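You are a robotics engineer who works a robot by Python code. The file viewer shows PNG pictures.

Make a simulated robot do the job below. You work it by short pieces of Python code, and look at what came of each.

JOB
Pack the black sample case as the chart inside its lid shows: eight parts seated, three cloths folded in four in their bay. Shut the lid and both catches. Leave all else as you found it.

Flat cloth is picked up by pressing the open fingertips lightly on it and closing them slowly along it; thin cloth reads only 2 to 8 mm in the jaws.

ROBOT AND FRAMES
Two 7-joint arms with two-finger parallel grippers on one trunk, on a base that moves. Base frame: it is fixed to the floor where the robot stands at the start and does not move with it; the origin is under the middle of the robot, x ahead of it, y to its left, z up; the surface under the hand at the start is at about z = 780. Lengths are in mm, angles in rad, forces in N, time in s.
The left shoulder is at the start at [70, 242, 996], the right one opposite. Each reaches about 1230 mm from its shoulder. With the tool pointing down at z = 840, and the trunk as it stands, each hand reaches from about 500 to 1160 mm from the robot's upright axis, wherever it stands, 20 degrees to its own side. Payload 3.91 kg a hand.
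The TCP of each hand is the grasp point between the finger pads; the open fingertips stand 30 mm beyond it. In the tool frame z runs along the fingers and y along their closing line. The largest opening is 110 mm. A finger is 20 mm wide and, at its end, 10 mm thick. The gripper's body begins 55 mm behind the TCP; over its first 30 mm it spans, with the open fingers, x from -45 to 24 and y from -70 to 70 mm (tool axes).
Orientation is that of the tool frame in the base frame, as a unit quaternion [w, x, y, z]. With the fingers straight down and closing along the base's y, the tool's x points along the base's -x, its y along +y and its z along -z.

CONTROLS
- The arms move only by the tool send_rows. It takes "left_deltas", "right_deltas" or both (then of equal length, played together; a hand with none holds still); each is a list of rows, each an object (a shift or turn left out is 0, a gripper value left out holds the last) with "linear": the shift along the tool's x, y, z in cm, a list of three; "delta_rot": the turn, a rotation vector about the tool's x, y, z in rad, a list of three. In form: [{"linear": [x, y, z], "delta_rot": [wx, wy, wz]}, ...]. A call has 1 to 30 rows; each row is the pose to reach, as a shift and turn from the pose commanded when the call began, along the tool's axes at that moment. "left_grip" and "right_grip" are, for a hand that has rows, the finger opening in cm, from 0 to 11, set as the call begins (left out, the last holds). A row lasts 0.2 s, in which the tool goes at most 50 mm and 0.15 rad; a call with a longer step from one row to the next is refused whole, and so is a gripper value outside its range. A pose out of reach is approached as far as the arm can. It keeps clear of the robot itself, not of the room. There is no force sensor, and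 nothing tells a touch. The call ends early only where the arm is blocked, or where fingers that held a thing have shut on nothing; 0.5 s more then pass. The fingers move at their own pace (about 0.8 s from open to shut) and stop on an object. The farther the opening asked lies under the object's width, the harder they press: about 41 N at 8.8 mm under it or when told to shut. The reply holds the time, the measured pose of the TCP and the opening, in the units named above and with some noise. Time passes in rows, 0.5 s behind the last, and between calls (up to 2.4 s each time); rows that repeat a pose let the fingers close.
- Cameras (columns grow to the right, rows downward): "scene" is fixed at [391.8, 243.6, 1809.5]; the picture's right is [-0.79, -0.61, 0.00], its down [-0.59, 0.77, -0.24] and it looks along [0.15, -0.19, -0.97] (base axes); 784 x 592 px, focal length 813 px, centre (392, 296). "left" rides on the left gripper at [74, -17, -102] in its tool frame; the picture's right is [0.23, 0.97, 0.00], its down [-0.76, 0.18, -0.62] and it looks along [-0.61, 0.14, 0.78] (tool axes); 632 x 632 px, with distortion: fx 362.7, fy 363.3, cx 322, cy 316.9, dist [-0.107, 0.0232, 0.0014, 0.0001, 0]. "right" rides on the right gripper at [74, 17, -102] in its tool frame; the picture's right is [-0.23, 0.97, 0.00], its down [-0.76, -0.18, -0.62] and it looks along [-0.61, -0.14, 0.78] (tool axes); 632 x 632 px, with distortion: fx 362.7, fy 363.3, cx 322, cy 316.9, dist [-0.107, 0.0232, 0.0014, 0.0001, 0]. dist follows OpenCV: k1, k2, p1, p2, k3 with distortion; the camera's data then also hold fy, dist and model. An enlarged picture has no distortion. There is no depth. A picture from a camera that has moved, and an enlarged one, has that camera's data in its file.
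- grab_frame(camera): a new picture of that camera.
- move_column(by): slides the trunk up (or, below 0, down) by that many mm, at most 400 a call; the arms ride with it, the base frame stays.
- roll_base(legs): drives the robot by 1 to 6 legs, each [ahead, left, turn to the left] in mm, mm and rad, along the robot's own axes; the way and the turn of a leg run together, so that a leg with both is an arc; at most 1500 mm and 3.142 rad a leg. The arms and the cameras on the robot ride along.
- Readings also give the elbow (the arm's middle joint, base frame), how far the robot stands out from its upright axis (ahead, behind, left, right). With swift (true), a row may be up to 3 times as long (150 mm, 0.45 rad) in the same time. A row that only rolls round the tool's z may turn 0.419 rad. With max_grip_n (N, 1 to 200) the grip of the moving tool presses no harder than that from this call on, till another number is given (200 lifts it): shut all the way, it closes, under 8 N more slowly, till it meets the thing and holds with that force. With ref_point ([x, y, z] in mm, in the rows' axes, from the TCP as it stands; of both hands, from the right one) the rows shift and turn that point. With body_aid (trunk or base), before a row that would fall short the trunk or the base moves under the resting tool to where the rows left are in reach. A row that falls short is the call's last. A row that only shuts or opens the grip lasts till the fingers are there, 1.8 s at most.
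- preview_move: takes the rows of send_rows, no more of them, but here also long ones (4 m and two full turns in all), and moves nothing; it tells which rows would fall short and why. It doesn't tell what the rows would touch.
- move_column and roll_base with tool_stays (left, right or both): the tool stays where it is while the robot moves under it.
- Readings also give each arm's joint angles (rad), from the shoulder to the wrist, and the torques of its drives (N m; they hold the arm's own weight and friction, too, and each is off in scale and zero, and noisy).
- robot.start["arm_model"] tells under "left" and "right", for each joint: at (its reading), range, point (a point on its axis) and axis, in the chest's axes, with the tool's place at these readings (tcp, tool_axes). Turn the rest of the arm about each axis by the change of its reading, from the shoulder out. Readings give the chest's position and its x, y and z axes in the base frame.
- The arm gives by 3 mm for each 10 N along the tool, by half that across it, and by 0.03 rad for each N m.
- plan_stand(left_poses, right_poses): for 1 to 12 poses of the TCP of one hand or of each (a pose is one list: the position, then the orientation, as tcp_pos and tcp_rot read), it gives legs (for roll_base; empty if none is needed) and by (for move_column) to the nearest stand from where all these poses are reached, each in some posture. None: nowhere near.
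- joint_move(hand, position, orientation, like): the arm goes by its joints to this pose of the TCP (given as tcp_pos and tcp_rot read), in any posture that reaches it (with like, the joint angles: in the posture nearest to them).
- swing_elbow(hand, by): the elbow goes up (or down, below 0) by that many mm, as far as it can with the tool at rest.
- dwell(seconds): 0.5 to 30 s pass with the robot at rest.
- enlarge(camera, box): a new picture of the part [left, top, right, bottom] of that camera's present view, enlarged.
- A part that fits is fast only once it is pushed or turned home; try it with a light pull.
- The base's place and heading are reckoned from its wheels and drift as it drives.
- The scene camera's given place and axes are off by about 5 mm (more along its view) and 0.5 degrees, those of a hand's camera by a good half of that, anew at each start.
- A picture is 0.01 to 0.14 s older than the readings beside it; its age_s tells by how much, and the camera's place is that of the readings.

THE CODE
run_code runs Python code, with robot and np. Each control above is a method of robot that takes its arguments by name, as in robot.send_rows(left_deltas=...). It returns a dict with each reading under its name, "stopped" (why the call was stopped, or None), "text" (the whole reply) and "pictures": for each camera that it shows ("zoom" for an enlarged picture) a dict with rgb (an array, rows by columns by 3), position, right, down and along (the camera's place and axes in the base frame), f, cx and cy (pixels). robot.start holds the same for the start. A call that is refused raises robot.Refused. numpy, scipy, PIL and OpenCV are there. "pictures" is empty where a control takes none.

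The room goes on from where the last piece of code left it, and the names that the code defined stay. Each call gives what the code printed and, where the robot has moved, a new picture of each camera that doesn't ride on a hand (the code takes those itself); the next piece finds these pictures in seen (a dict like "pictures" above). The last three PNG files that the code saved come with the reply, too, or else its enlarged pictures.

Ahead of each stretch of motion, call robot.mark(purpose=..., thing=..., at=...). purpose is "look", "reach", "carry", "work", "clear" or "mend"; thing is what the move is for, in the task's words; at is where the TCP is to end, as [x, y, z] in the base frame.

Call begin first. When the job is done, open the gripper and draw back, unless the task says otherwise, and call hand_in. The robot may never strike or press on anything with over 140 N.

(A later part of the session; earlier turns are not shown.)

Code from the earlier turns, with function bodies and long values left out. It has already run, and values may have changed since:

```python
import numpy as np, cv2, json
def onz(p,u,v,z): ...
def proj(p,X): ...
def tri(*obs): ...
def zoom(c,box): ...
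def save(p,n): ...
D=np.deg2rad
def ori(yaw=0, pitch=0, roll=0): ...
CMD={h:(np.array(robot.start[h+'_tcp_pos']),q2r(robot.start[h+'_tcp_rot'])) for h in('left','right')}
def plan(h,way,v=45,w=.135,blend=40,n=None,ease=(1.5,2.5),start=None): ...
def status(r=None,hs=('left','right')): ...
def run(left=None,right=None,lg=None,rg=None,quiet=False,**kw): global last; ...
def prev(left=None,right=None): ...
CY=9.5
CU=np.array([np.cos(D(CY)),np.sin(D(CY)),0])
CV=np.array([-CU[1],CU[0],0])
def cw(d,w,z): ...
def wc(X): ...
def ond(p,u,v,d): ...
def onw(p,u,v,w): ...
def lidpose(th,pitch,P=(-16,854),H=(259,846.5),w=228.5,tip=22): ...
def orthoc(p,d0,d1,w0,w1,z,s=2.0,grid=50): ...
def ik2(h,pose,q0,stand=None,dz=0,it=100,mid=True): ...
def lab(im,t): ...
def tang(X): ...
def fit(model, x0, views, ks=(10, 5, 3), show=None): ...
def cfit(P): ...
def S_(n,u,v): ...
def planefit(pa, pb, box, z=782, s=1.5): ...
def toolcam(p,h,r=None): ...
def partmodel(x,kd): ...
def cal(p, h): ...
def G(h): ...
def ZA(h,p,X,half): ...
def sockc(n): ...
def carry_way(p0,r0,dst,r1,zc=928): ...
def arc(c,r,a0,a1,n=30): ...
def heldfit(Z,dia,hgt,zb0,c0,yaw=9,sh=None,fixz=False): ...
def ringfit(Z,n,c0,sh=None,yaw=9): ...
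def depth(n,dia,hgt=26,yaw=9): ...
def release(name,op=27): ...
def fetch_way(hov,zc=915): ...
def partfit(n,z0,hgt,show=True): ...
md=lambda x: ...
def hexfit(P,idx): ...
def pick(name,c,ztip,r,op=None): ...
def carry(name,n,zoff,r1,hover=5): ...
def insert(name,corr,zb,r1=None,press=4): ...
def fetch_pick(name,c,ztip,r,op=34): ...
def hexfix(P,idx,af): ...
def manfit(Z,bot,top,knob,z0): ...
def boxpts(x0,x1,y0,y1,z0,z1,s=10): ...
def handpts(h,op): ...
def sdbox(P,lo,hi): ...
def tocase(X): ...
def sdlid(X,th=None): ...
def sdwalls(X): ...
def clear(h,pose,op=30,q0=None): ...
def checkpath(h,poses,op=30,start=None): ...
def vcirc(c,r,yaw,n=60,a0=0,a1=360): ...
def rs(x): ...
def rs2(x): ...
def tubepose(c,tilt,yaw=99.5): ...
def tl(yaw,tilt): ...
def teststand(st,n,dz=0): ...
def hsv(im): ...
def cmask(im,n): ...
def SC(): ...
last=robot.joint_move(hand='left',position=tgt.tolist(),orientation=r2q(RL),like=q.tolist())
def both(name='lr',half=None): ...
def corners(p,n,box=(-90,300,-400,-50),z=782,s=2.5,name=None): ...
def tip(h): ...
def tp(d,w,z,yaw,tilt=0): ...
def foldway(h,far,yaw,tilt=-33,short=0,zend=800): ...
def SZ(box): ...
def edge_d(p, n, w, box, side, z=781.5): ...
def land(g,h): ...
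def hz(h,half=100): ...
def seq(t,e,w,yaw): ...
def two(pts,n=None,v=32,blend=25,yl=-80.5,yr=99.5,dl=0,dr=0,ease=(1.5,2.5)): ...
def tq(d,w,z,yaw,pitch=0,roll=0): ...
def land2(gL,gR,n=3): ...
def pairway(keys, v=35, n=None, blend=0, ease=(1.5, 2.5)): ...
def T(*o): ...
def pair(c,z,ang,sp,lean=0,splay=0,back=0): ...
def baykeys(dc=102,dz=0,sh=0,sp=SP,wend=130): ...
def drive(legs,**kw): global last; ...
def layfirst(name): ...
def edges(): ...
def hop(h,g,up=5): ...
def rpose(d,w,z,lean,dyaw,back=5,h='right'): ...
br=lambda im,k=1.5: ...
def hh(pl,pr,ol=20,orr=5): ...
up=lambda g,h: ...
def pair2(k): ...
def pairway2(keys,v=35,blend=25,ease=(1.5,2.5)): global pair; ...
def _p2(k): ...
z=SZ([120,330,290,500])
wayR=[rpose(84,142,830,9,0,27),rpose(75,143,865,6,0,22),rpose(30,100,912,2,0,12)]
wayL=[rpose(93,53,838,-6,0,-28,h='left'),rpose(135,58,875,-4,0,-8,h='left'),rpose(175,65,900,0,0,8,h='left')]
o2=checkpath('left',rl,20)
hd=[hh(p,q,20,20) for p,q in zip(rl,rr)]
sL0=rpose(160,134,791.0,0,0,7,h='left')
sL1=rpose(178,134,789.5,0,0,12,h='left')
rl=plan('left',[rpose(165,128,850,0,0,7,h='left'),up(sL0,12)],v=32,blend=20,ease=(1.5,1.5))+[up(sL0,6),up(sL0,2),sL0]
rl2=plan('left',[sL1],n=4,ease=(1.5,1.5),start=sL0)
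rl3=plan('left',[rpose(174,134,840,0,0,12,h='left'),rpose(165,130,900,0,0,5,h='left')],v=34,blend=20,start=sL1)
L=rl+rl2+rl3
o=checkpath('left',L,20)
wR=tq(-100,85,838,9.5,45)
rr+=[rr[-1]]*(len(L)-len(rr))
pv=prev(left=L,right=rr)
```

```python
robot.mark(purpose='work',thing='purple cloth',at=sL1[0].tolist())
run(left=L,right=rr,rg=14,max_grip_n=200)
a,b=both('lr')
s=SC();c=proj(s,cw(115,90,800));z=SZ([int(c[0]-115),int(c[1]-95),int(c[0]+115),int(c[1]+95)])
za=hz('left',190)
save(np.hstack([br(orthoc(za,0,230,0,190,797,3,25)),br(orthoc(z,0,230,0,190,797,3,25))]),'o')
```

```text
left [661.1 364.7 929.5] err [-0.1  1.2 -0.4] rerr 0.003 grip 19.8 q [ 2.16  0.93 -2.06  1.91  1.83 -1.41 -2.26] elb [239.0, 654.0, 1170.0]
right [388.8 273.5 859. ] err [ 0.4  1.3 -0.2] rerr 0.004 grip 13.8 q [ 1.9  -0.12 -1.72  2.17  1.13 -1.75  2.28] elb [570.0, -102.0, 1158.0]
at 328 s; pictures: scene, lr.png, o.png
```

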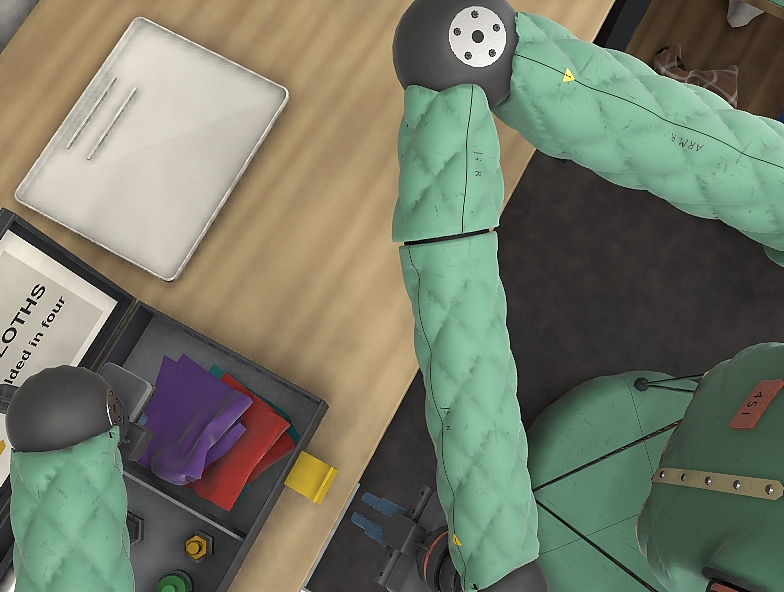

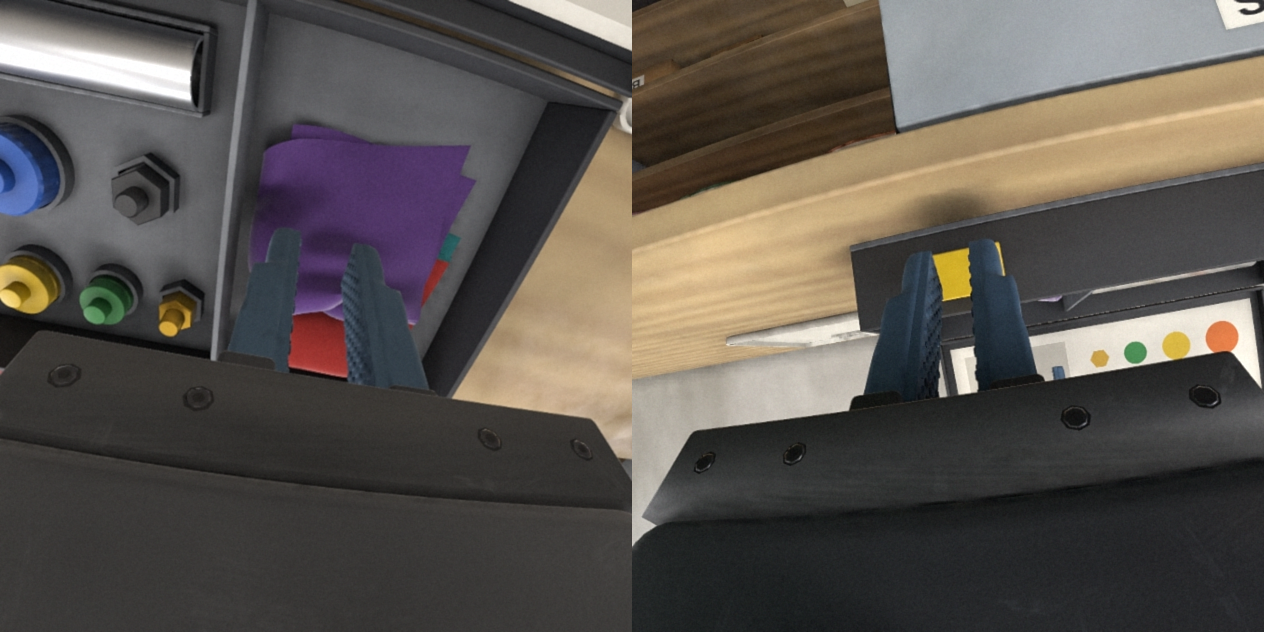

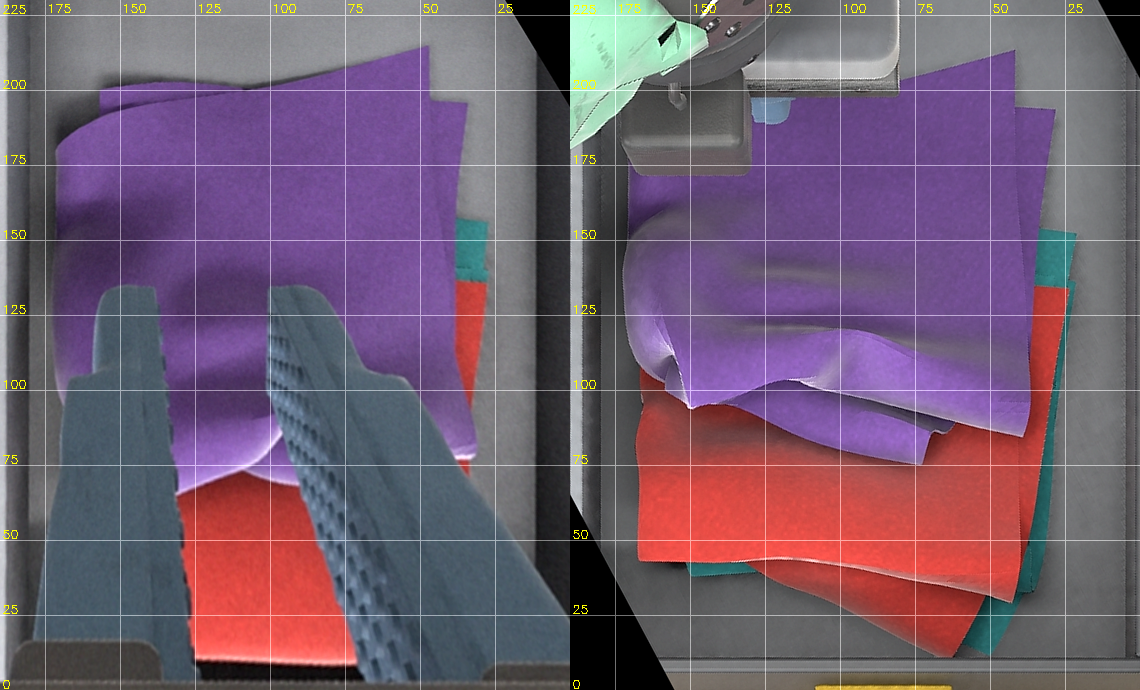

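```python
def lidpose2(th,back,P=(-16,854),H=(259,846.5),w=228.5,tip=22):
    rd,rz=P[0]-H[0],P[1]-H[1];c,s=np.cos(D(th)),np.sin(D(th))
    X=cw(H[0]+rd*c+rz*s,w,H[1]-rd*s+rz*c);r=ori(CY-180,-back)
    return X-r.apply([0,0,tip]),r
print(wc(lidpose2(99,0)[0]),wc(lidpose(99,-1.9)[0]),np.round(lidpose2(99,5)[1].apply([0,0,1])@CU,3))
pLook=tq(170,235,1010,-170.5,0)
g99=lidpose2(99,0)
way=[pLook,tq(200,230,1165,-170.5,0),up(g99,50),g99]
rl=plan('left',way,v=48,blend=50);o=checkpath('left',rl[:-4],100);print(o.T[:2])
arc=[lidpose2(th,6-0.06*th) for th in np.linspace(99,0,12)[1:]]
pv=prev(left=[pLook,way[1],way[2],g99]+arc)
q=np.array(last['left_joint angles'])
for p in [pLook,way[1],way[2],g99]+arc:
    q,e,pts=ik2('left',p,q);print(q.round(2),round(e,3))
print([j['range'] for j in robot.start['arm_model']['left']['joints']] if 'joints' in robot.start['arm_model']['left'] else robot.start['arm_model']['left'].keys())
```

```text
[ 309.4  228.5 1138.9] [ 310.2  228.5 1138.9] 0.087
rows 8 min lid/arm/wall [31. 92. 72.] at [0 0 0] ik 0.0 q end [ 2.32  0.82 -1.98  1.4   2.02 -1.81 -2.61]
[[ 31.  32.  33.  34.  43.  76. 100.  78.]
 [ 92.  95.  98. 109. 130. 159. 190. 203.]]
every row is in reach
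[ 2.27  1.   -2.05  1.72  1.94 -1.64 -2.49] 0.0
[ 2.35  0.86 -1.99  1.46  2.04 -1.82 -2.58] 0.0
[ 2.23  0.68 -1.99  1.14  2.02 -1.8  -2.74] 0.0
[ 2.2   0.72 -2.01  1.22  2.   -1.74 -2.71] 0.0
[ 2.25  0.79 -2.01  1.36  2.   -1.74 -2.64] 0.0
[ 2.3   0.87 -2.01  1.49  2.   -1.73 -2.58] 0.0
[ 2.33  0.94 -2.01  1.62  1.99 -1.73 -2.52] 0.0
[ 2.36  1.01 -2.01  1.74  1.98 -1.72 -2.46] 0.0
[ 2.38  1.07 -2.02  1.85  1.96 -1.7  -2.41] 0.0
[ 2.39  1.14 -2.03  1.96  1.94 -1.68 -2.37] 0.0
[ 2.39  1.2  -2.05  2.05  1.9  -1.66 -2.33] 0.0
[ 2.38  1.26 -2.07  2.14  1.86 -1.63 -2.3 ] 0.0
[ 2.35  1.3  -2.09  2.21  1.8  -1.59 -2.27] 0.0
[ 2.32  1.34 -2.12  2.26  1.73 -1.55 -2.26] 0.0
[ 2.27  1.36 -2.16  2.29  1.65 -1.49 -2.24] 0.0
dict_keys(['at', 'range', 'point', 'axis', 'slides', 'tcp', 'tool_axes'])
at 328 s; pictures: scene
```

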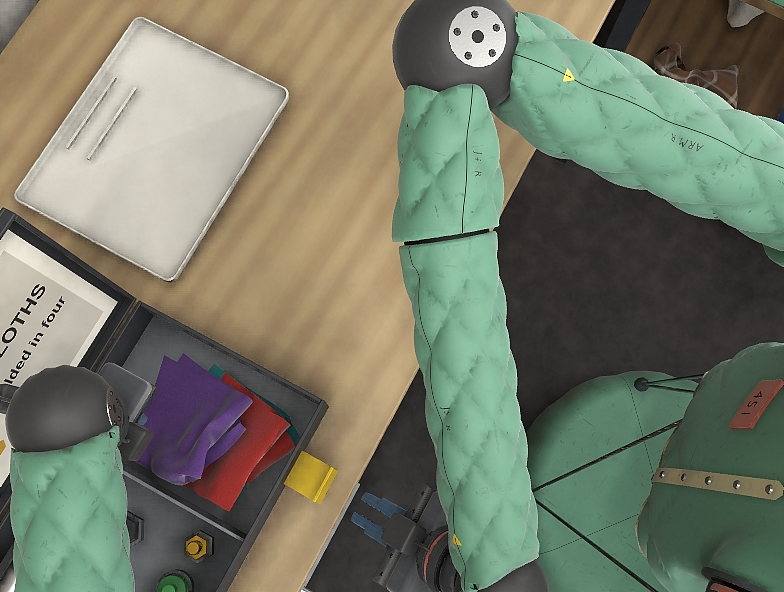

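```python
print(robot.start['arm_model']['left']['range'])
P=robot.start['pictures'];print(P.keys())
ims=[]
for k in P:
    im=P[k]['rgb'].copy()
    for X in (cw(410,228,1250),cw(410,228,781),cw(560,228,781)):
        uv=proj(P[k],X);print(k,uv.round(),(X-P[k]['position'])@P[k]['along'])
        cv2.circle(im,(int(np.clip(uv[0],-5e3,5e3)),int(np.clip(uv[1],-5e3,5e3))),6,(255,0,255),2)
    ims.append(cv2.resize(im,(int(im.shape[1]*592/im.shape[0]),592)))
save(np.hstack(ims),'st')
```

```text
[[-1.15192, 2.96706], [-0.40143, 2.56563], [-2.56563, 2.56563], [0.03491, 2.51327], [-2.86234, 2.86234], [-2.00713, 2.00713], [-3.00197, 3.00197]]
dict_keys(['scene', 'right', 'left'])
scene [-398.  354.] 566.7532874438054
scene [-46. 420.] 1021.5425874438055
scene [-143.  364.] 1038.7906124498807
right [-2.96090085e+08 -6.77505330e+07] -15.521160975068724
right [767. 155.] 351.1430390249313
right [726. 265.] 437.50781188885924
left [-467. 1988.] 171.3126729198628
left [182. 420.] 538.2113729198628
left [198. 470.] 631.4443166681932
at 328 s; pictures: st.png
```

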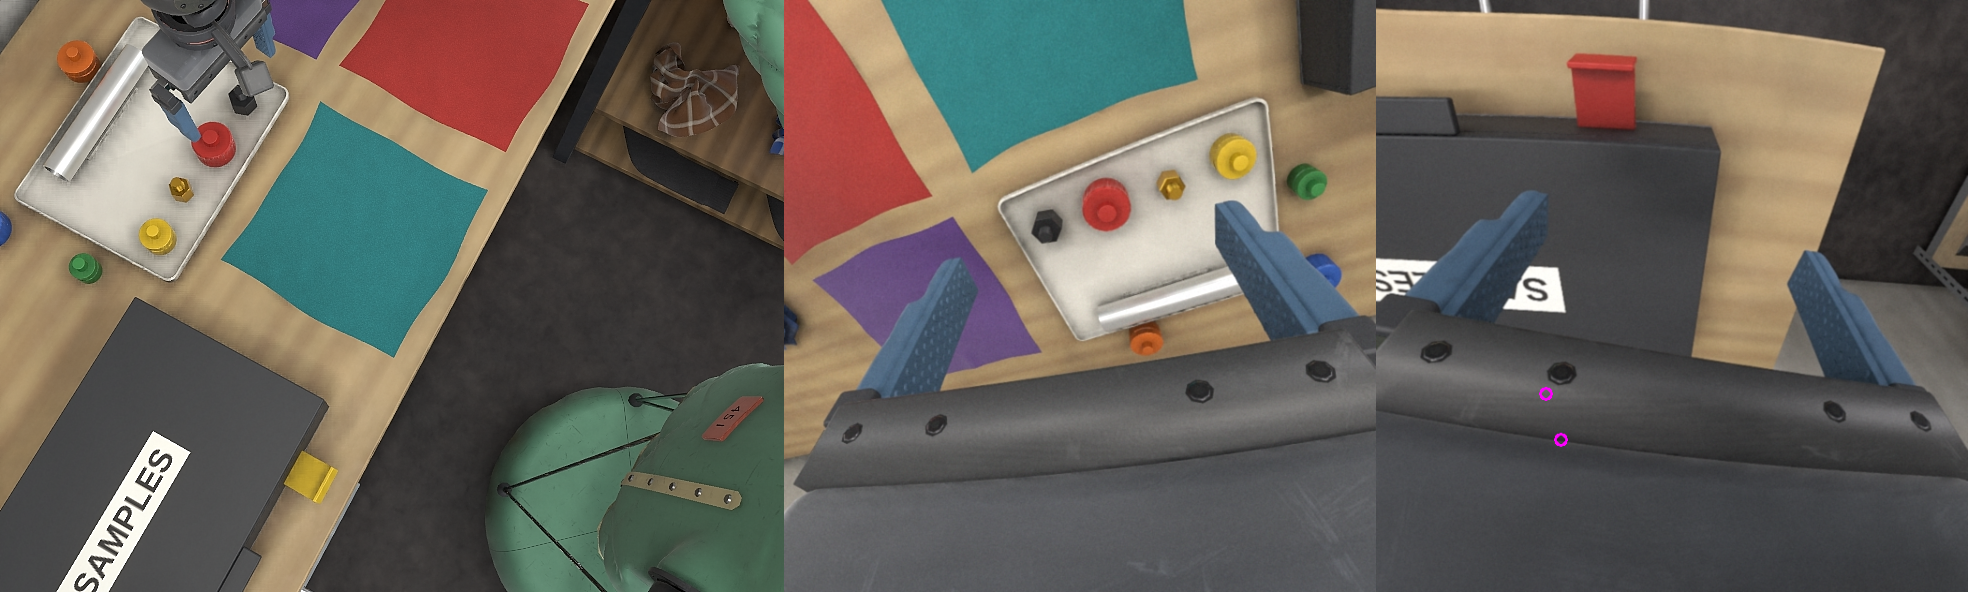

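```python
pLook=tq(178,240,1020,-170.5,-5)
rl=plan('left',[pLook],v=48);checkpath('left',rl,100)
robot.mark(purpose='reach',thing='lid',at=lidpose2(99,8)[0].tolist())
run(left=rl,lg=100,max_grip_n=200)
a=G('left');za=cal(zoom('left',[0,0,420,360]),'left');save(a,'l');save(za,'z')
s=SC();c=proj(s,cw(115,90,800));z=SZ([int(c[0]-115),int(c[1]-95),int(c[0]+115),int(c[1]+95)])
save(br(orthoc(a,-20,270,-10,470,795,2.4,50)),'o')
```

```text
rows 6 min lid/arm/wall [32. 93. 71.] at [0 0 0] ik 0.001 q end [ 2.27  1.02 -2.03  1.74  1.88 -1.6  -2.49]
left [ 655.3  475.1 1050. ] err [-0.1  1.1  0.1] rerr 0.002 grip 100.5 q [ 2.29  1.02 -2.03  1.75  1.89 -1.6  -2.48] elb [180.0, 674.0, 1182.0]
at 330 s; pictures: scene, l.png, z.png, o.png
```

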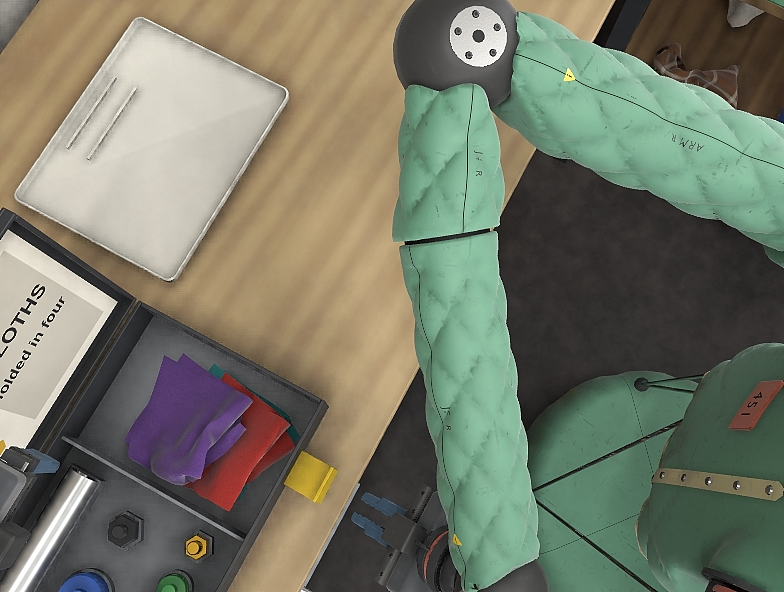

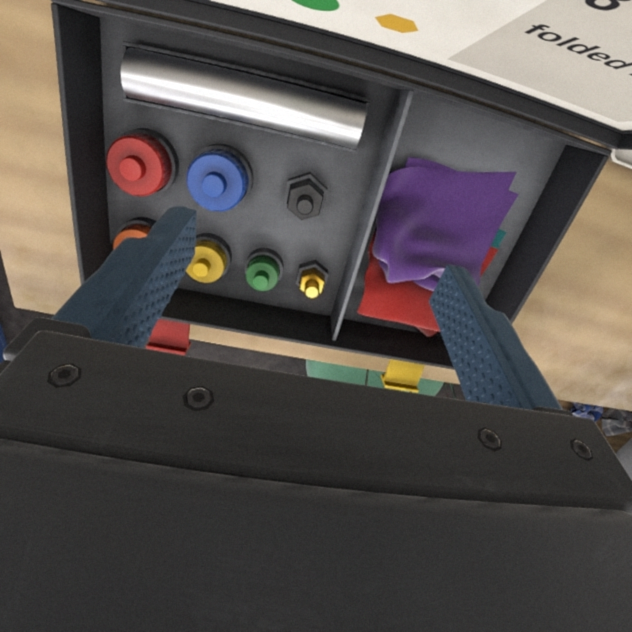

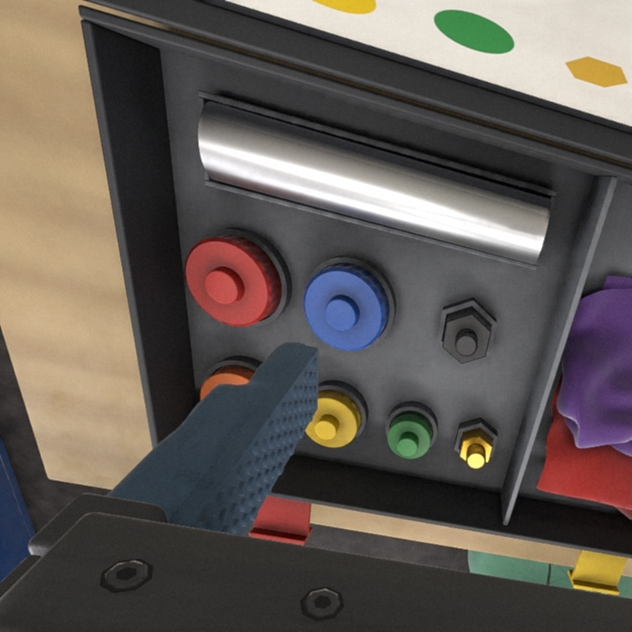

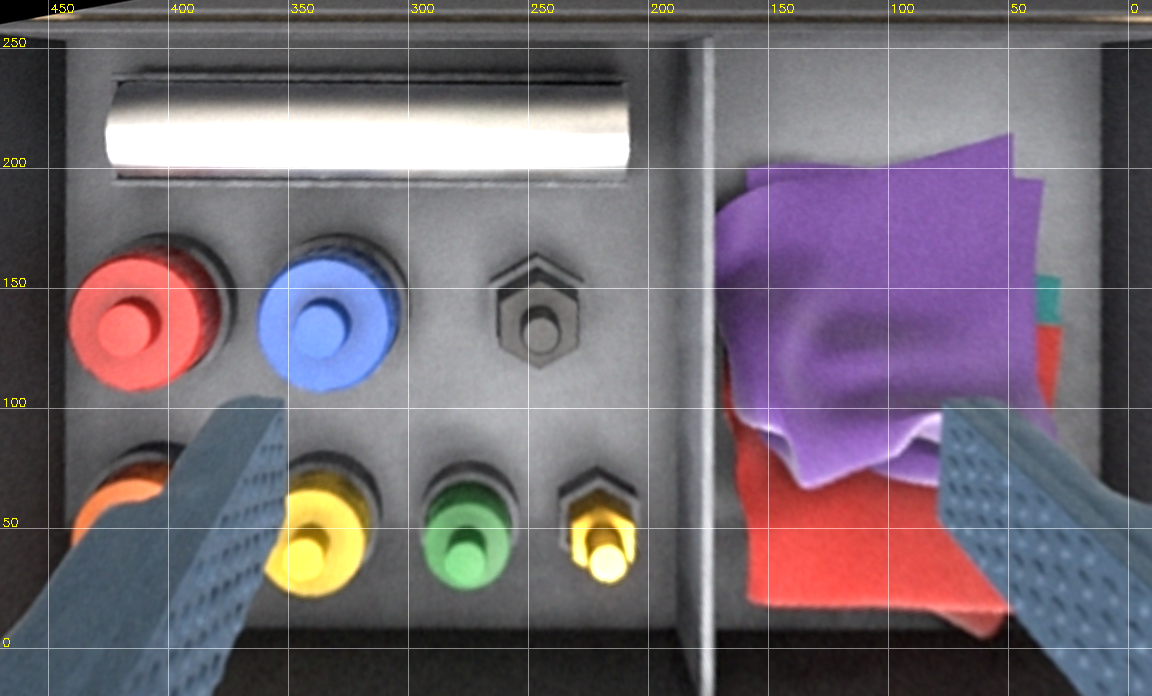

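```python
z1=cal(zoom('left',[100,30,190,120]),'left');z2=cal(zoom('left',[310,75,400,165]),'left')
save(np.hstack([br(z1['rgb'],1.6),br(z2['rgb'],1.6)]),'z')
c=proj(s,cw(215,260,800));zs=SZ([0,450,140,592]);save(br(zs['rgb'],1.3),'zs')
print(wc(z1['position']),wc(zs['position']))
```

```text
[ 237.3  258.9 1156.6] [-124.3   64.  1809.5]
at 330 s; pictures: z.png, zs.png
```

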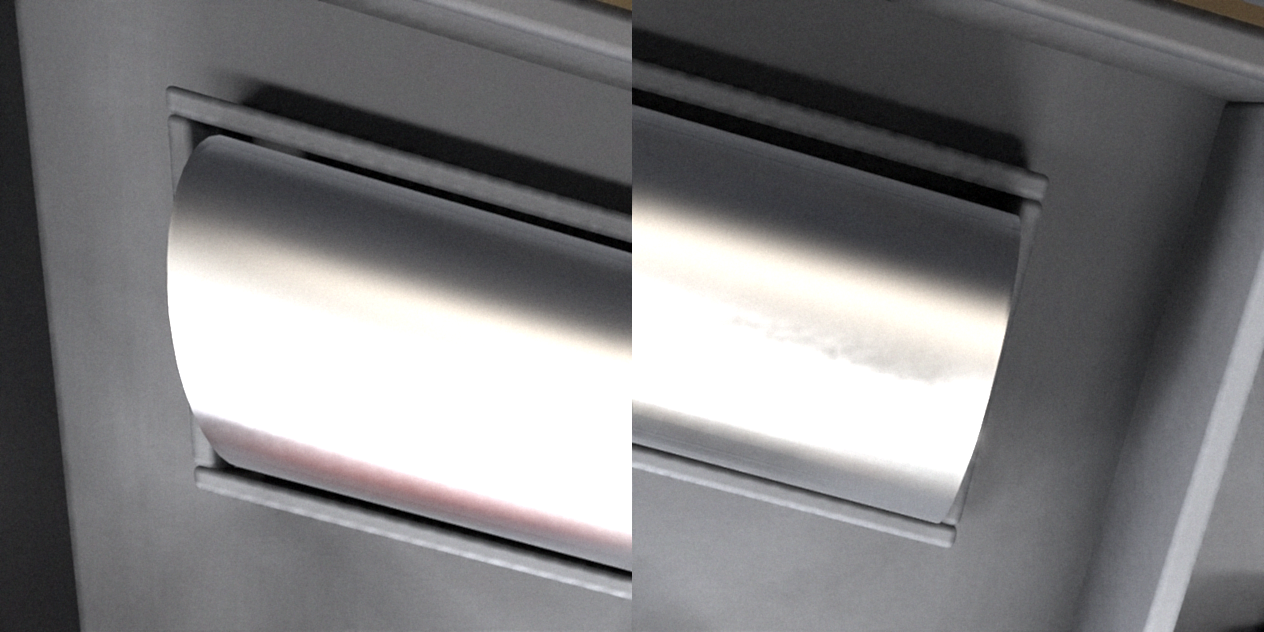

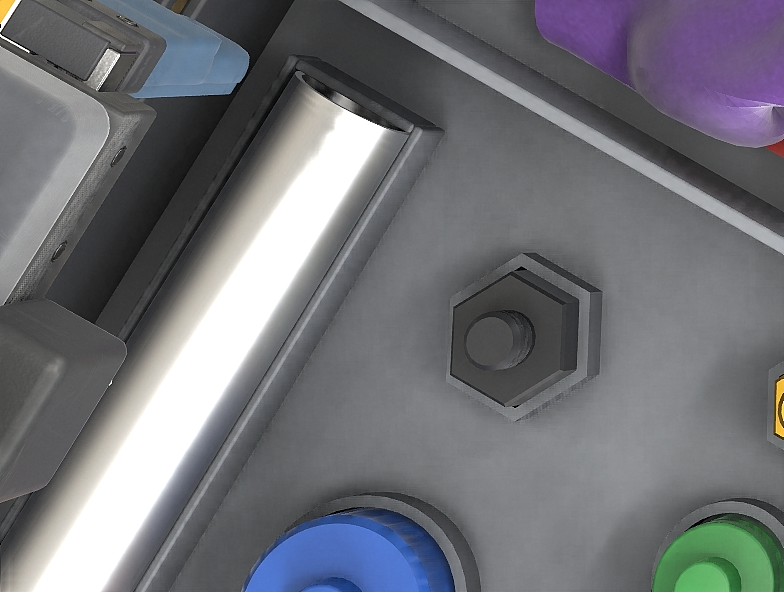

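```python
g99=lidpose2(99,7)
rl=plan('left',[tq(205,232,1165,-170.5,-6),up(g99,42)],v=46,blend=45);o=checkpath('left',rl,100);print(o.T[:2])
pv=prev(left=rl)
if 'every row' in pv['text'] and o[:,:2].min()>15:
    robot.mark(purpose='reach',thing='lid',at=g99[0].tolist())
    run(left=rl)
    a=G('left');save(a,'l')
    save(br(orthoc(a,270,350,160,300,1126,6,10)),'o')
```

```text
rows 8 min lid/arm/wall [ 22. 132. 194.] at [7 0 0] ik 0.001 q end [ 2.25  0.74 -1.98  1.24  1.96 -1.68 -2.7 ]
[[ 45.  68.  97.  94.  66.  34.  24.  22.]
 [132. 152. 179. 205. 205. 190. 180. 177.]]
every row is in reach
left [ 786.5  485.7 1181.5] err [-0.3  1.3  0.7] rerr 0.006 grip 100.5 q [ 2.26  0.75 -1.97  1.26  1.95 -1.7  -2.68] elb [284.0, 587.0, 1247.0]
at 332 s; pictures: scene, l.png, o.png
```

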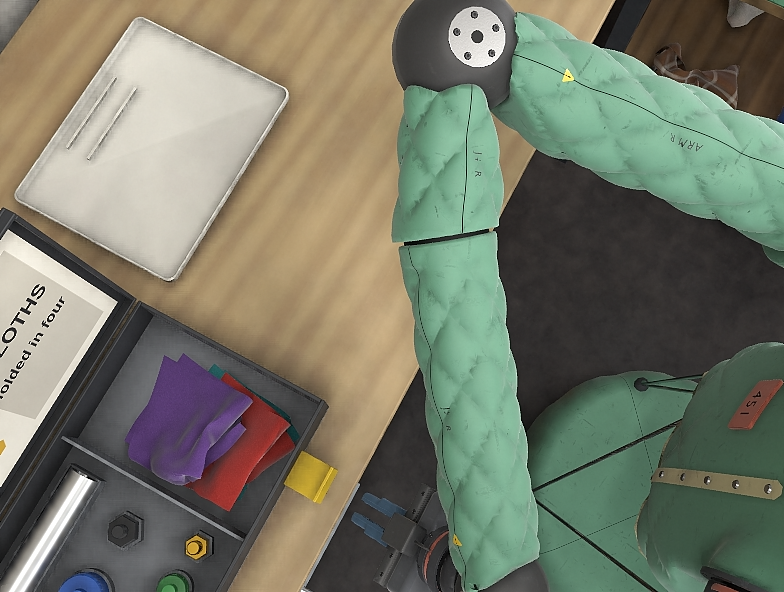

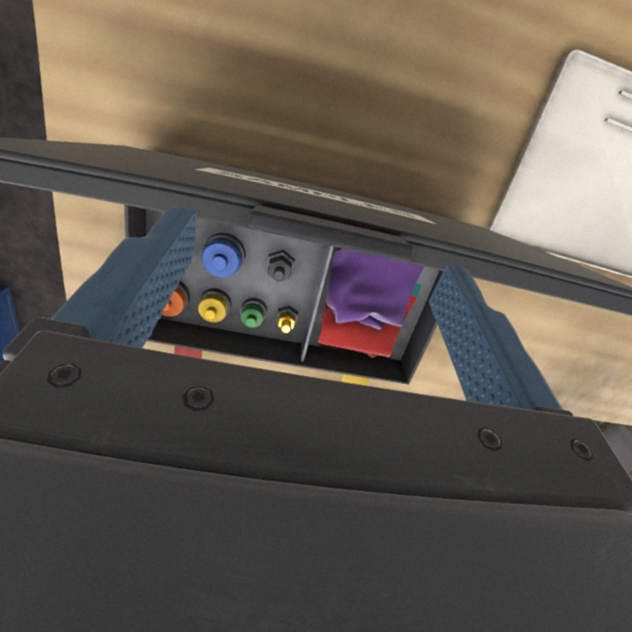

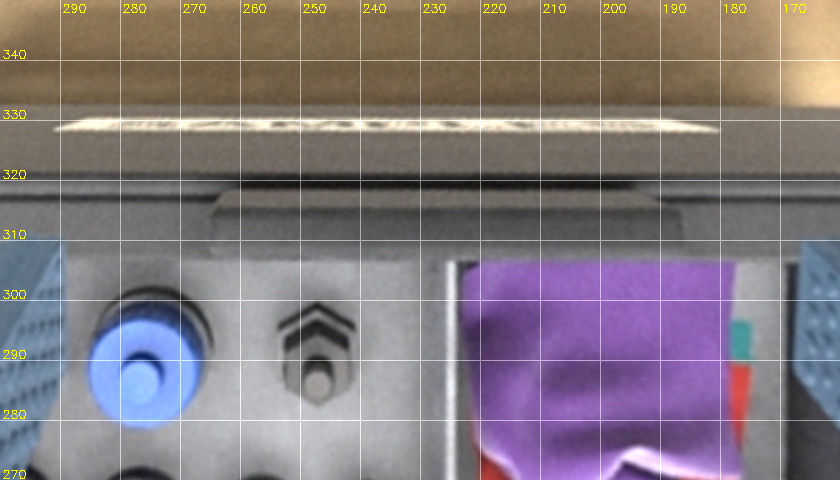

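```python
LP=dict(P=(-17,854),H=(258,846.5),w=226)
g99=lidpose2(99,7,**LP);print(wc(g99[0]))
rl=plan('left',[g99],v=22,ease=(1,2))
robot.mark(purpose='reach',thing='lid',at=g99[0].tolist())
run(left=rl)
run(left=[g99],lg=0,max_grip_n=16)
za=hz('left',200);save(za,'l')
```

```text
[ 305.7  226.  1138.8]
left [ 786.1  483.3 1138.6] err [-0.2  1.6 -0.2] rerr 0.004 grip 100.5 q [ 2.24  0.78 -1.98  1.33  1.93 -1.65 -2.65] elb [281.0, 600.0, 1231.0]
left [ 787.   481.  1138.9] err [ 0.7 -0.7  0.1] rerr 0.003 grip 79.8 q [ 2.23  0.78 -1.98  1.33  1.93 -1.64 -2.65] elb [281.0, 599.0, 1231.0]
at 335 s; pictures: scene, l.png
```

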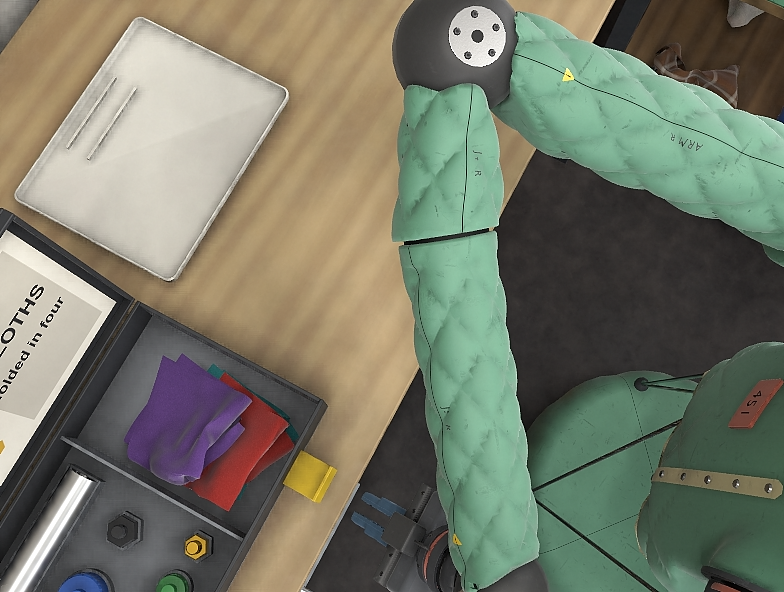

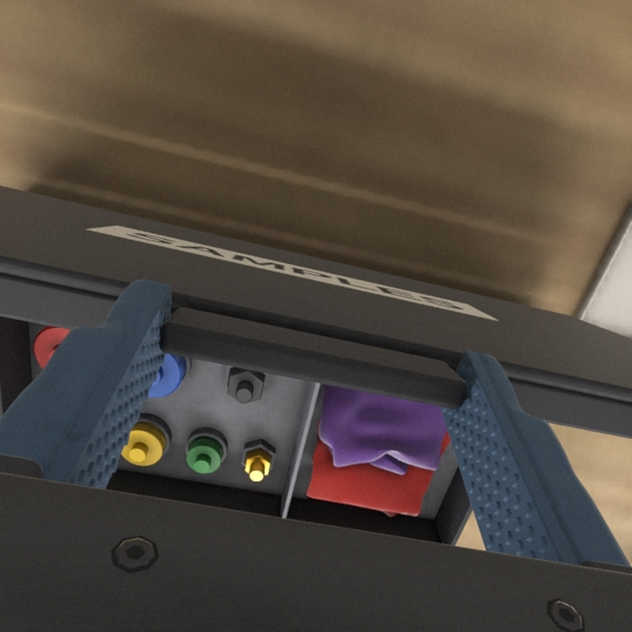

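```python
LP=dict(P=(-17,854),H=(258,846.5),w=224.6)
n=22;t=np.linspace(0,n,n*20+1);sp=np.minimum(1,np.minimum((t+1e-3)/2.5,(n-t+1e-3)/5));u=np.r_[0,np.cumsum((sp[1:]+sp[:-1])/2)];u/=u[-1]
ths=[99-(99-0.0)*u[k*20] for k in range(1,n+1)]
rl=[lidpose2(th,6+th/99,**LP) for th in ths]
print(min(hh(p,CMD['right'],80,14) for p in rl[-5:]))
pv=prev(left=rl)
if 'every row' in pv['text']:
    robot.mark(purpose='work',thing='lid',at=rl[-1][0].tolist())
    run(left=rl)
    a,b=both('lr')
```

```text
58
every row is in reach
left [465.1 426.8 876.1] err [-0.8  0.1  0.2] rerr 0.006 grip 80.0 q [ 2.25  1.36 -2.11  2.31  1.65 -1.51 -2.22] elb [49.0, 732.0, 1064.0]
at 340 s; pictures: scene, lr.png
```

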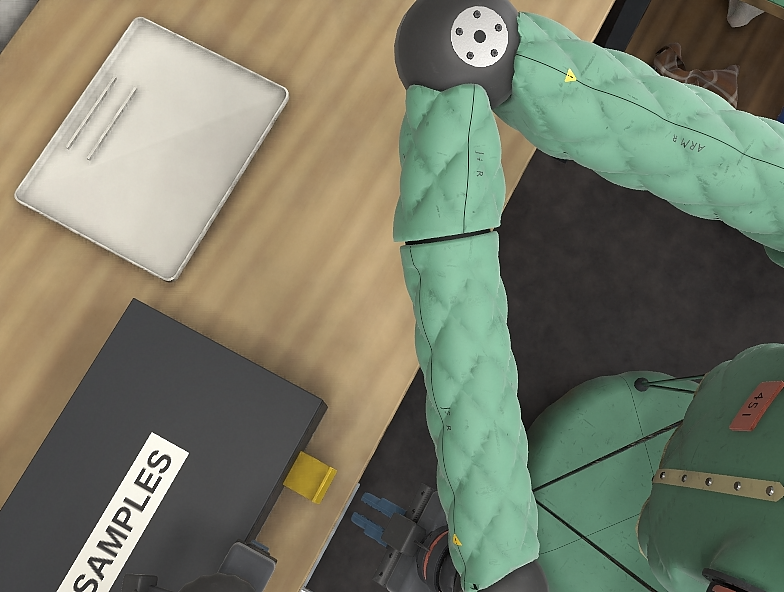

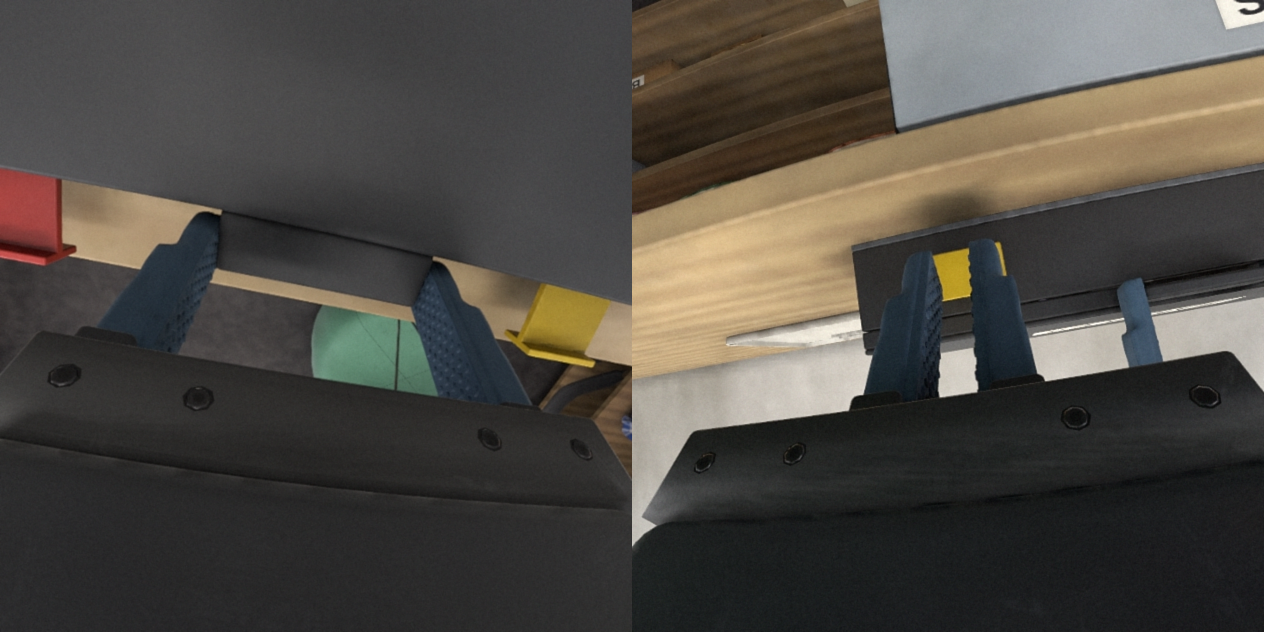

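```python
zb=cal(zoom('right',[205,215,405,385]),'right');zb2=cal(zoom('right',[420,190,620,360]),'right')
save(np.hstack([br(zb['rgb'],1.8)[::-1,::-1],br(zb2['rgb'],1.8)[::-1,::-1]]),'zr')
za=cal(zoom('left',[0,150,130,280]),'left');za2=cal(zoom('left',[490,255,620,385]),'left')
save(np.hstack([br(za['rgb'],1.5),br(za2['rgb'],1.5)]),'zl')
zs=SZ([265,430,365,520]);save(zs,'zs')
```

```text
at 340 s; pictures: zr.png, zl.png, zs.png
```

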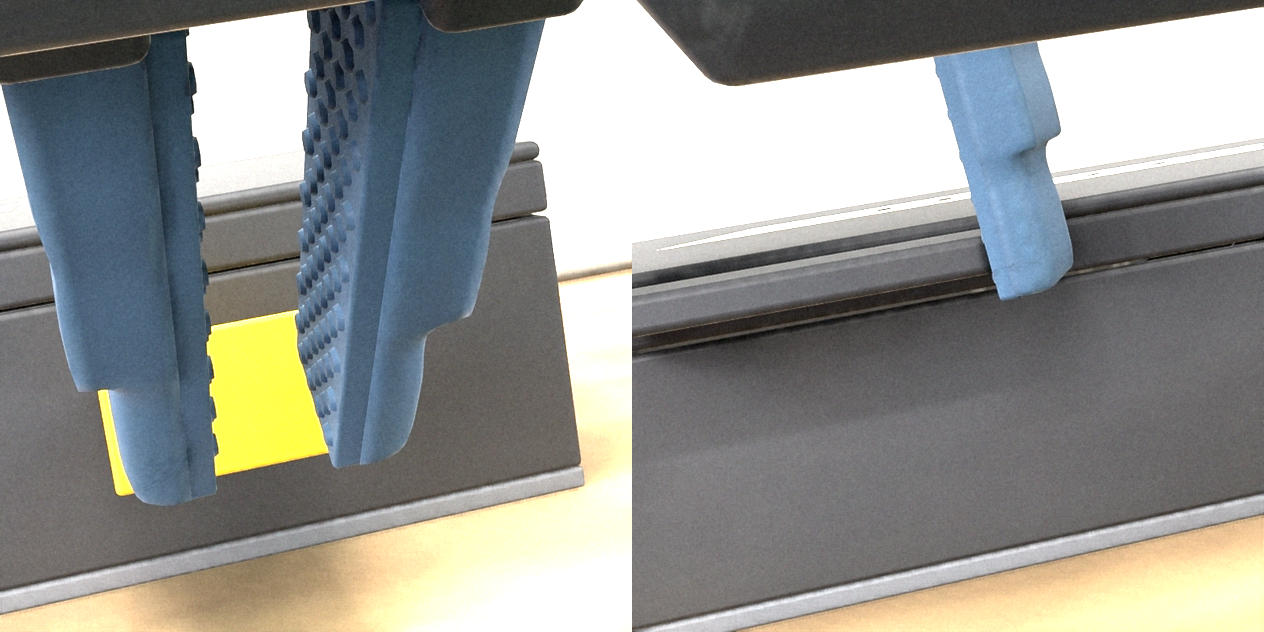

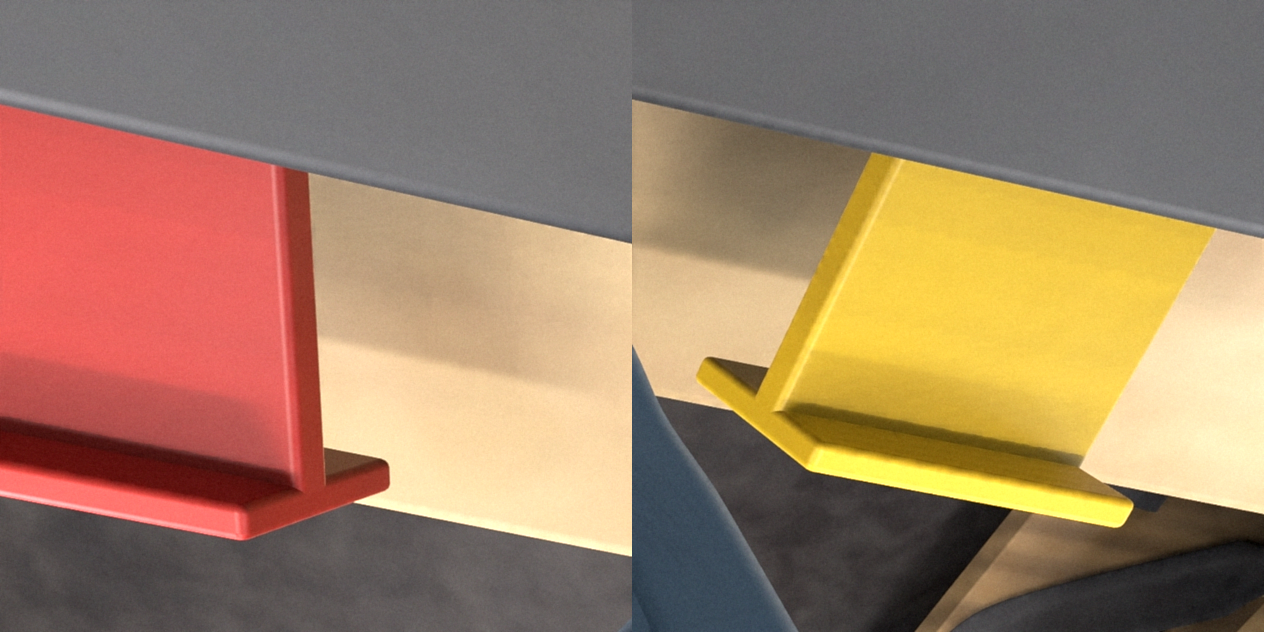

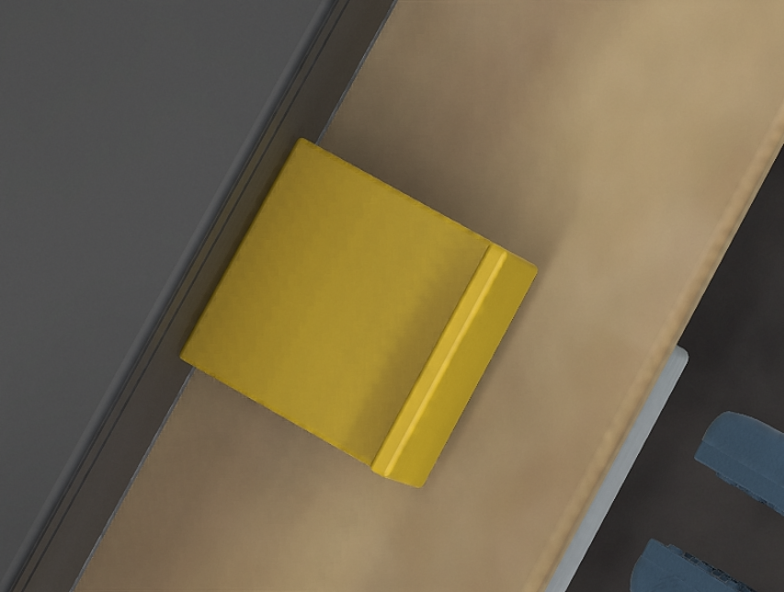

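```python
for nm,obs in {'Y lip outer left':[(za2,65,378),(zb,632-117,632-495)],'Y lip outer left sc':[(za2,65,378),(zs,420,488)],'Y lip r-sc':[(zb,632-117,632-495),(zs,420,488)],'Y hook outer left':[(za2,178,470),(zs,387,477)],'Y hook outer right':[(za2,490,527),(zs,507,254)]}.items():
    X,e=tri(*obs);print(nm,wc(X),e)
for w in (103,105):
    print('Y',w,[wc(onw(za2,u,v,w))[[0,2]] for u,v in((65,378),(75,358),(125,400),(143,412),(178,470),(190,445),(240,153),(270,160))])
for w in (343,345):
    print('R',w,[wc(onw(za,u,v,w))[[0,2]] for u,v in((389,489),(389,462),(326,485),(298,488),(247,540),(247,510),(308,172),(278,166))])
```

```text
Y lip outer left [-51.7 107.1 817. ] [0.1, 0.1]
Y lip outer left sc [-50.7 108.  818.2] [0.5, 0.5]
Y lip r-sc [-50.2 107.4 816.5] [0.3, 0.3]
Y hook outer left [-46.5 108.  843. ] [0.5, 0.5]
Y hook outer right [-46.5  64.6 842.8] [0.5, 0.5]
Y 103 [array([-586. ,  811.8]), array([-582.9,  811.4]), array([-581.2,  823.6]), array([-580.4,  827.4]), array([-581.7,  837.5]), array([-578.4,  836.8]), array([-548. ,  817.2]), array([-546.4,  822.1])]
Y 105 [array([-584.4,  814.2]), array([-581.3,  813.8]), array([-579.6,  825.9]), array([-578.8,  829.6]), array([-580.2,  839.6]), array([-576.9,  838.9]), array([-546.9,  819.6]), array([-545.3,  824.4])]
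R 343 [array([-542.1,  819.8]), array([-539.1,  819.1]), array([-537.3,  830.6]), array([-535.9,  835.1]), array([-538.1,  844. ]), array([-535.1,  843.1]), array([-505.5,  825.1]), array([-504.2,  829.4])]
R 345 [array([-543.6,  816.6]), array([-540.4,  815.8]), array([-538.6,  827.6]), array([-537.2,  832.2]), array([-539.4,  841.2]), array([-536.4,  840.3]), array([-506.2,  821.9]), array([-504.8,  826.4])]
at 340 s; pictures: none, as the robot has not moved
```

```python
print('Y',[onw(za2,u,v,107.5)[[0,2]] for u,v in((65,378),(75,358),(125,400),(143,412),(178,470),(190,445),(240,153),(270,160))])
for w in (343,345,347):
    print('R',w,[onw(za,u,v,w)[[0,2]] for u,v in((389,489),(389,462),(326,485),(298,488),(247,540),(247,510),(308,172),(278,166))])
print('hinge end',onw(zs,181,356,107.5),onw(zs,302,139,64),[wc(onz(zs,181,356,zz)) for zz in (824,828)])
# front face of lid and case from the right camera
for nm,(u,v) in {'base bottom corner':(584,486),'seam corner':(548,214),'lid top corner':(538,143)}.items():
    print(nm,onw(zb,632-u,632-v,0.5),ond(zb,632-u,632-v,0))
a=G('left');print('lid front top edge',[wc(onz(a,u,v,862.5)) for u,v in((0,166),(220,210),(432,256),(631,303))])
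```

```text
Y [array([-51.5, 817.3]), array([-48.5, 816.9]), array([-46.8, 828.8]), array([-45.9, 832.4]), array([-47.4, 842.2]), array([-44. , 841.6]), array([-14.2, 822.6]), array([-12.7, 827.3])]
R 343 [array([-50.2, 819.8]), array([-47.1, 819.1]), array([-45.3, 830.6]), array([-43.9, 835.1]), array([-46.1, 844. ]), array([-43.1, 843.1]), array([-13.1, 825.1]), array([-11.7, 829.4])]
R 345 [array([-52. , 816.6]), array([-48.8, 815.8]), array([-47. , 827.6]), array([-45.5, 832.2]), array([-47.8, 841.2]), array([-44.7, 840.3]), array([-14.1, 821.9]), array([-12.7, 826.4])]
R 347 [array([-53.8, 813.3]), array([-50.5, 812.5]), array([-48.7, 824.5]), array([-47.2, 829.2]), array([-49.5, 838.4]), array([-46.3, 837.5]), array([-15.2, 818.7]), array([-13.7, 823.3])]
hinge end [ -1.9 107.5 826.1] [-124.7   64.  1812. ] [array([ -1.6, 107.6, 824. ]), array([ -2.1, 107.4, 828. ])]
base bottom corner [-7.000e-01  5.000e-01  7.804e+02] [-0.000e+00  2.000e-01  7.801e+02]
seam corner [-5.000e-01  5.000e-01  8.456e+02] [-0.000e+00  3.000e-01  8.456e+02]
lid top corner [-1.000e-01  5.000e-01  8.621e+02] [0.000e+00 5.000e-01 8.621e+02]
lid front top edge [array([-1.000e-01,  3.405e+02,  8.625e+02]), array([ -1. , 265.7, 862.5]), array([ -0.9, 188.9, 862.5]), array([2.000e-01, 9.440e+01, 8.625e+02])]
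at 340 s; pictures: none, as the robot has not moved
```

```python
def catchpath(w,ori_,H=(-4,824),over=1.5,n=9):
    out=[]
    t=np.linspace(0,1,n+1);u=(1-np.cos(np.pi*(0.12+0.88*t)))/2;u=(u-u[0])/(u[-1]-u[0])
    for th in (-5+86.5*u):
        R=np.interp(th,[20,55],[48,45.1]);ph=D(np.interp(th,[20,55],[188,189])-th)
        d=H[0]+R*np.cos(ph)-.7+over*max(0,th-50)/31.5;z=H[1]+R*np.sin(ph)-13.4
        out.append((cw(d,w,z)-ori_.apply([0,0,30]),ori_))
    return out
for yaw,w in ((9.5,80),(17,82),(22,82)):
    r_=ori(yaw,45);cp=catchpath(w,r_);print(yaw,w,[hh(CMD['left'],p,80,14) for p in cp][-4:])
print([wc(p[0]+p[1].apply([0,0,30]))[[0,2]] for p in cp])
```

```text
9.5 80 [5, 5, 5, 5]
17 82 [8, 8, 9, 8]
22 82 [11, 12, 11, 11]
[array([-51.5, 799.8]), array([-52.4, 805.5]), array([-52.6, 814.1]), array([-50.4, 824.1]), array([-45.1, 833.6]), array([-37.9, 841.4]), array([-30.1, 847.4]), array([-23.1, 851.2]), array([-18.4, 853.1]), array([-16.8, 853.6])]
at 340 s; pictures: none, as the robot has not moved
```

```python
for yaw,p_,roll,w in ((15,50,0,82),(15,50,8,82),(20,52,0,82),(9.5,52,10,82)):
    r_=ori(yaw,p_,roll);cp=catchpath(w,r_)
    B,F=handpts('right',14);X=np.vstack([r_.apply(np.vstack([B,F]))+q[0] for q in cp]);Xc=np.array([wc(x) for x in X[X[:,2]<800]])
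    print(yaw,p_,roll,[hh(CMD['left'],q,80,14) for q in cp][-4:],'lowest over table',Xc[Xc[:,0]>-85][:,2].min(),'lowest',Xc[:,2].min(), np.round(r_.apply([0,1,0])@np.array([CU,CV,[0,0,1]]).T,2))
```

```text
15 50 0 [7, 7, 8, 8] lowest over table 792.1 lowest 792.1 [-0.1  1.   0. ]
15 50 8 [21, 20, 20, 20] lowest over table 790.6 lowest 790.6 [-0.2   0.98  0.09]
20 52 0 [15, 12, 12, 12] lowest over table 791.9 lowest 790.0 [-0.18  0.98  0.  ]
9.5 52 10 [20, 18, 19, 19] lowest over table 790.1 lowest 788.1 [-0.14  0.98  0.11]
at 340 s; pictures: none, as the robot has not moved
```

```python
r_=ori(9.5,52,8);cp=catchpath(82,r_)
pre=(cw(-74,82,801)-r_.apply([0,0,30]),r_)
rr=plan('right',[pre,cp[0]],v=22,blend=15,ease=(1.5,1.0))+cp[1:];print(len(rr))
pv=prev(right=rr)
if 'every row' in pv['text']:
    robot.mark(purpose='work',thing='yellow catch',at=rr[-1][0].tolist())
    run(right=rr);status()
    zb=cal(zoom('right',[222,160,422,360]),'right');za2=cal(zoom('left',[470,220,630,380]),'left')
    save(np.hstack([br(zb['rgb'],1.5)[::-1,::-1],br(za2['rgb'],1.4)]),'lr')
    zs=SZ([250,420,370,530]);save(zs,'zs')
```

```text
14
every row is in reach
right [467.5 279.1 870.1] err [-2.   0.6 -1.8] rerr 0.01 grip 13.8 q [ 1.93 -0.   -1.8   2.16  0.91 -1.58  2.18] elb [584.0, -163.0, 1170.0]
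left [466.8 427.  876.1] err [0.9 0.3 0.2] rerr 0.008 grip 80.0 q [ 2.26  1.36 -2.13  2.31  1.66 -1.5  -2.22] elb [49.0, 731.0, 1066.0]
right [467.5 279.1 870.1] err [-2.   0.6 -1.8] rerr 0.01 grip 13.8 q [ 1.93 -0.   -1.8   2.16  0.91 -1.58  2.18] elb [584.0, -163.0, 1170.0]
at 343 s; pictures: scene, lr.png, zs.png
```

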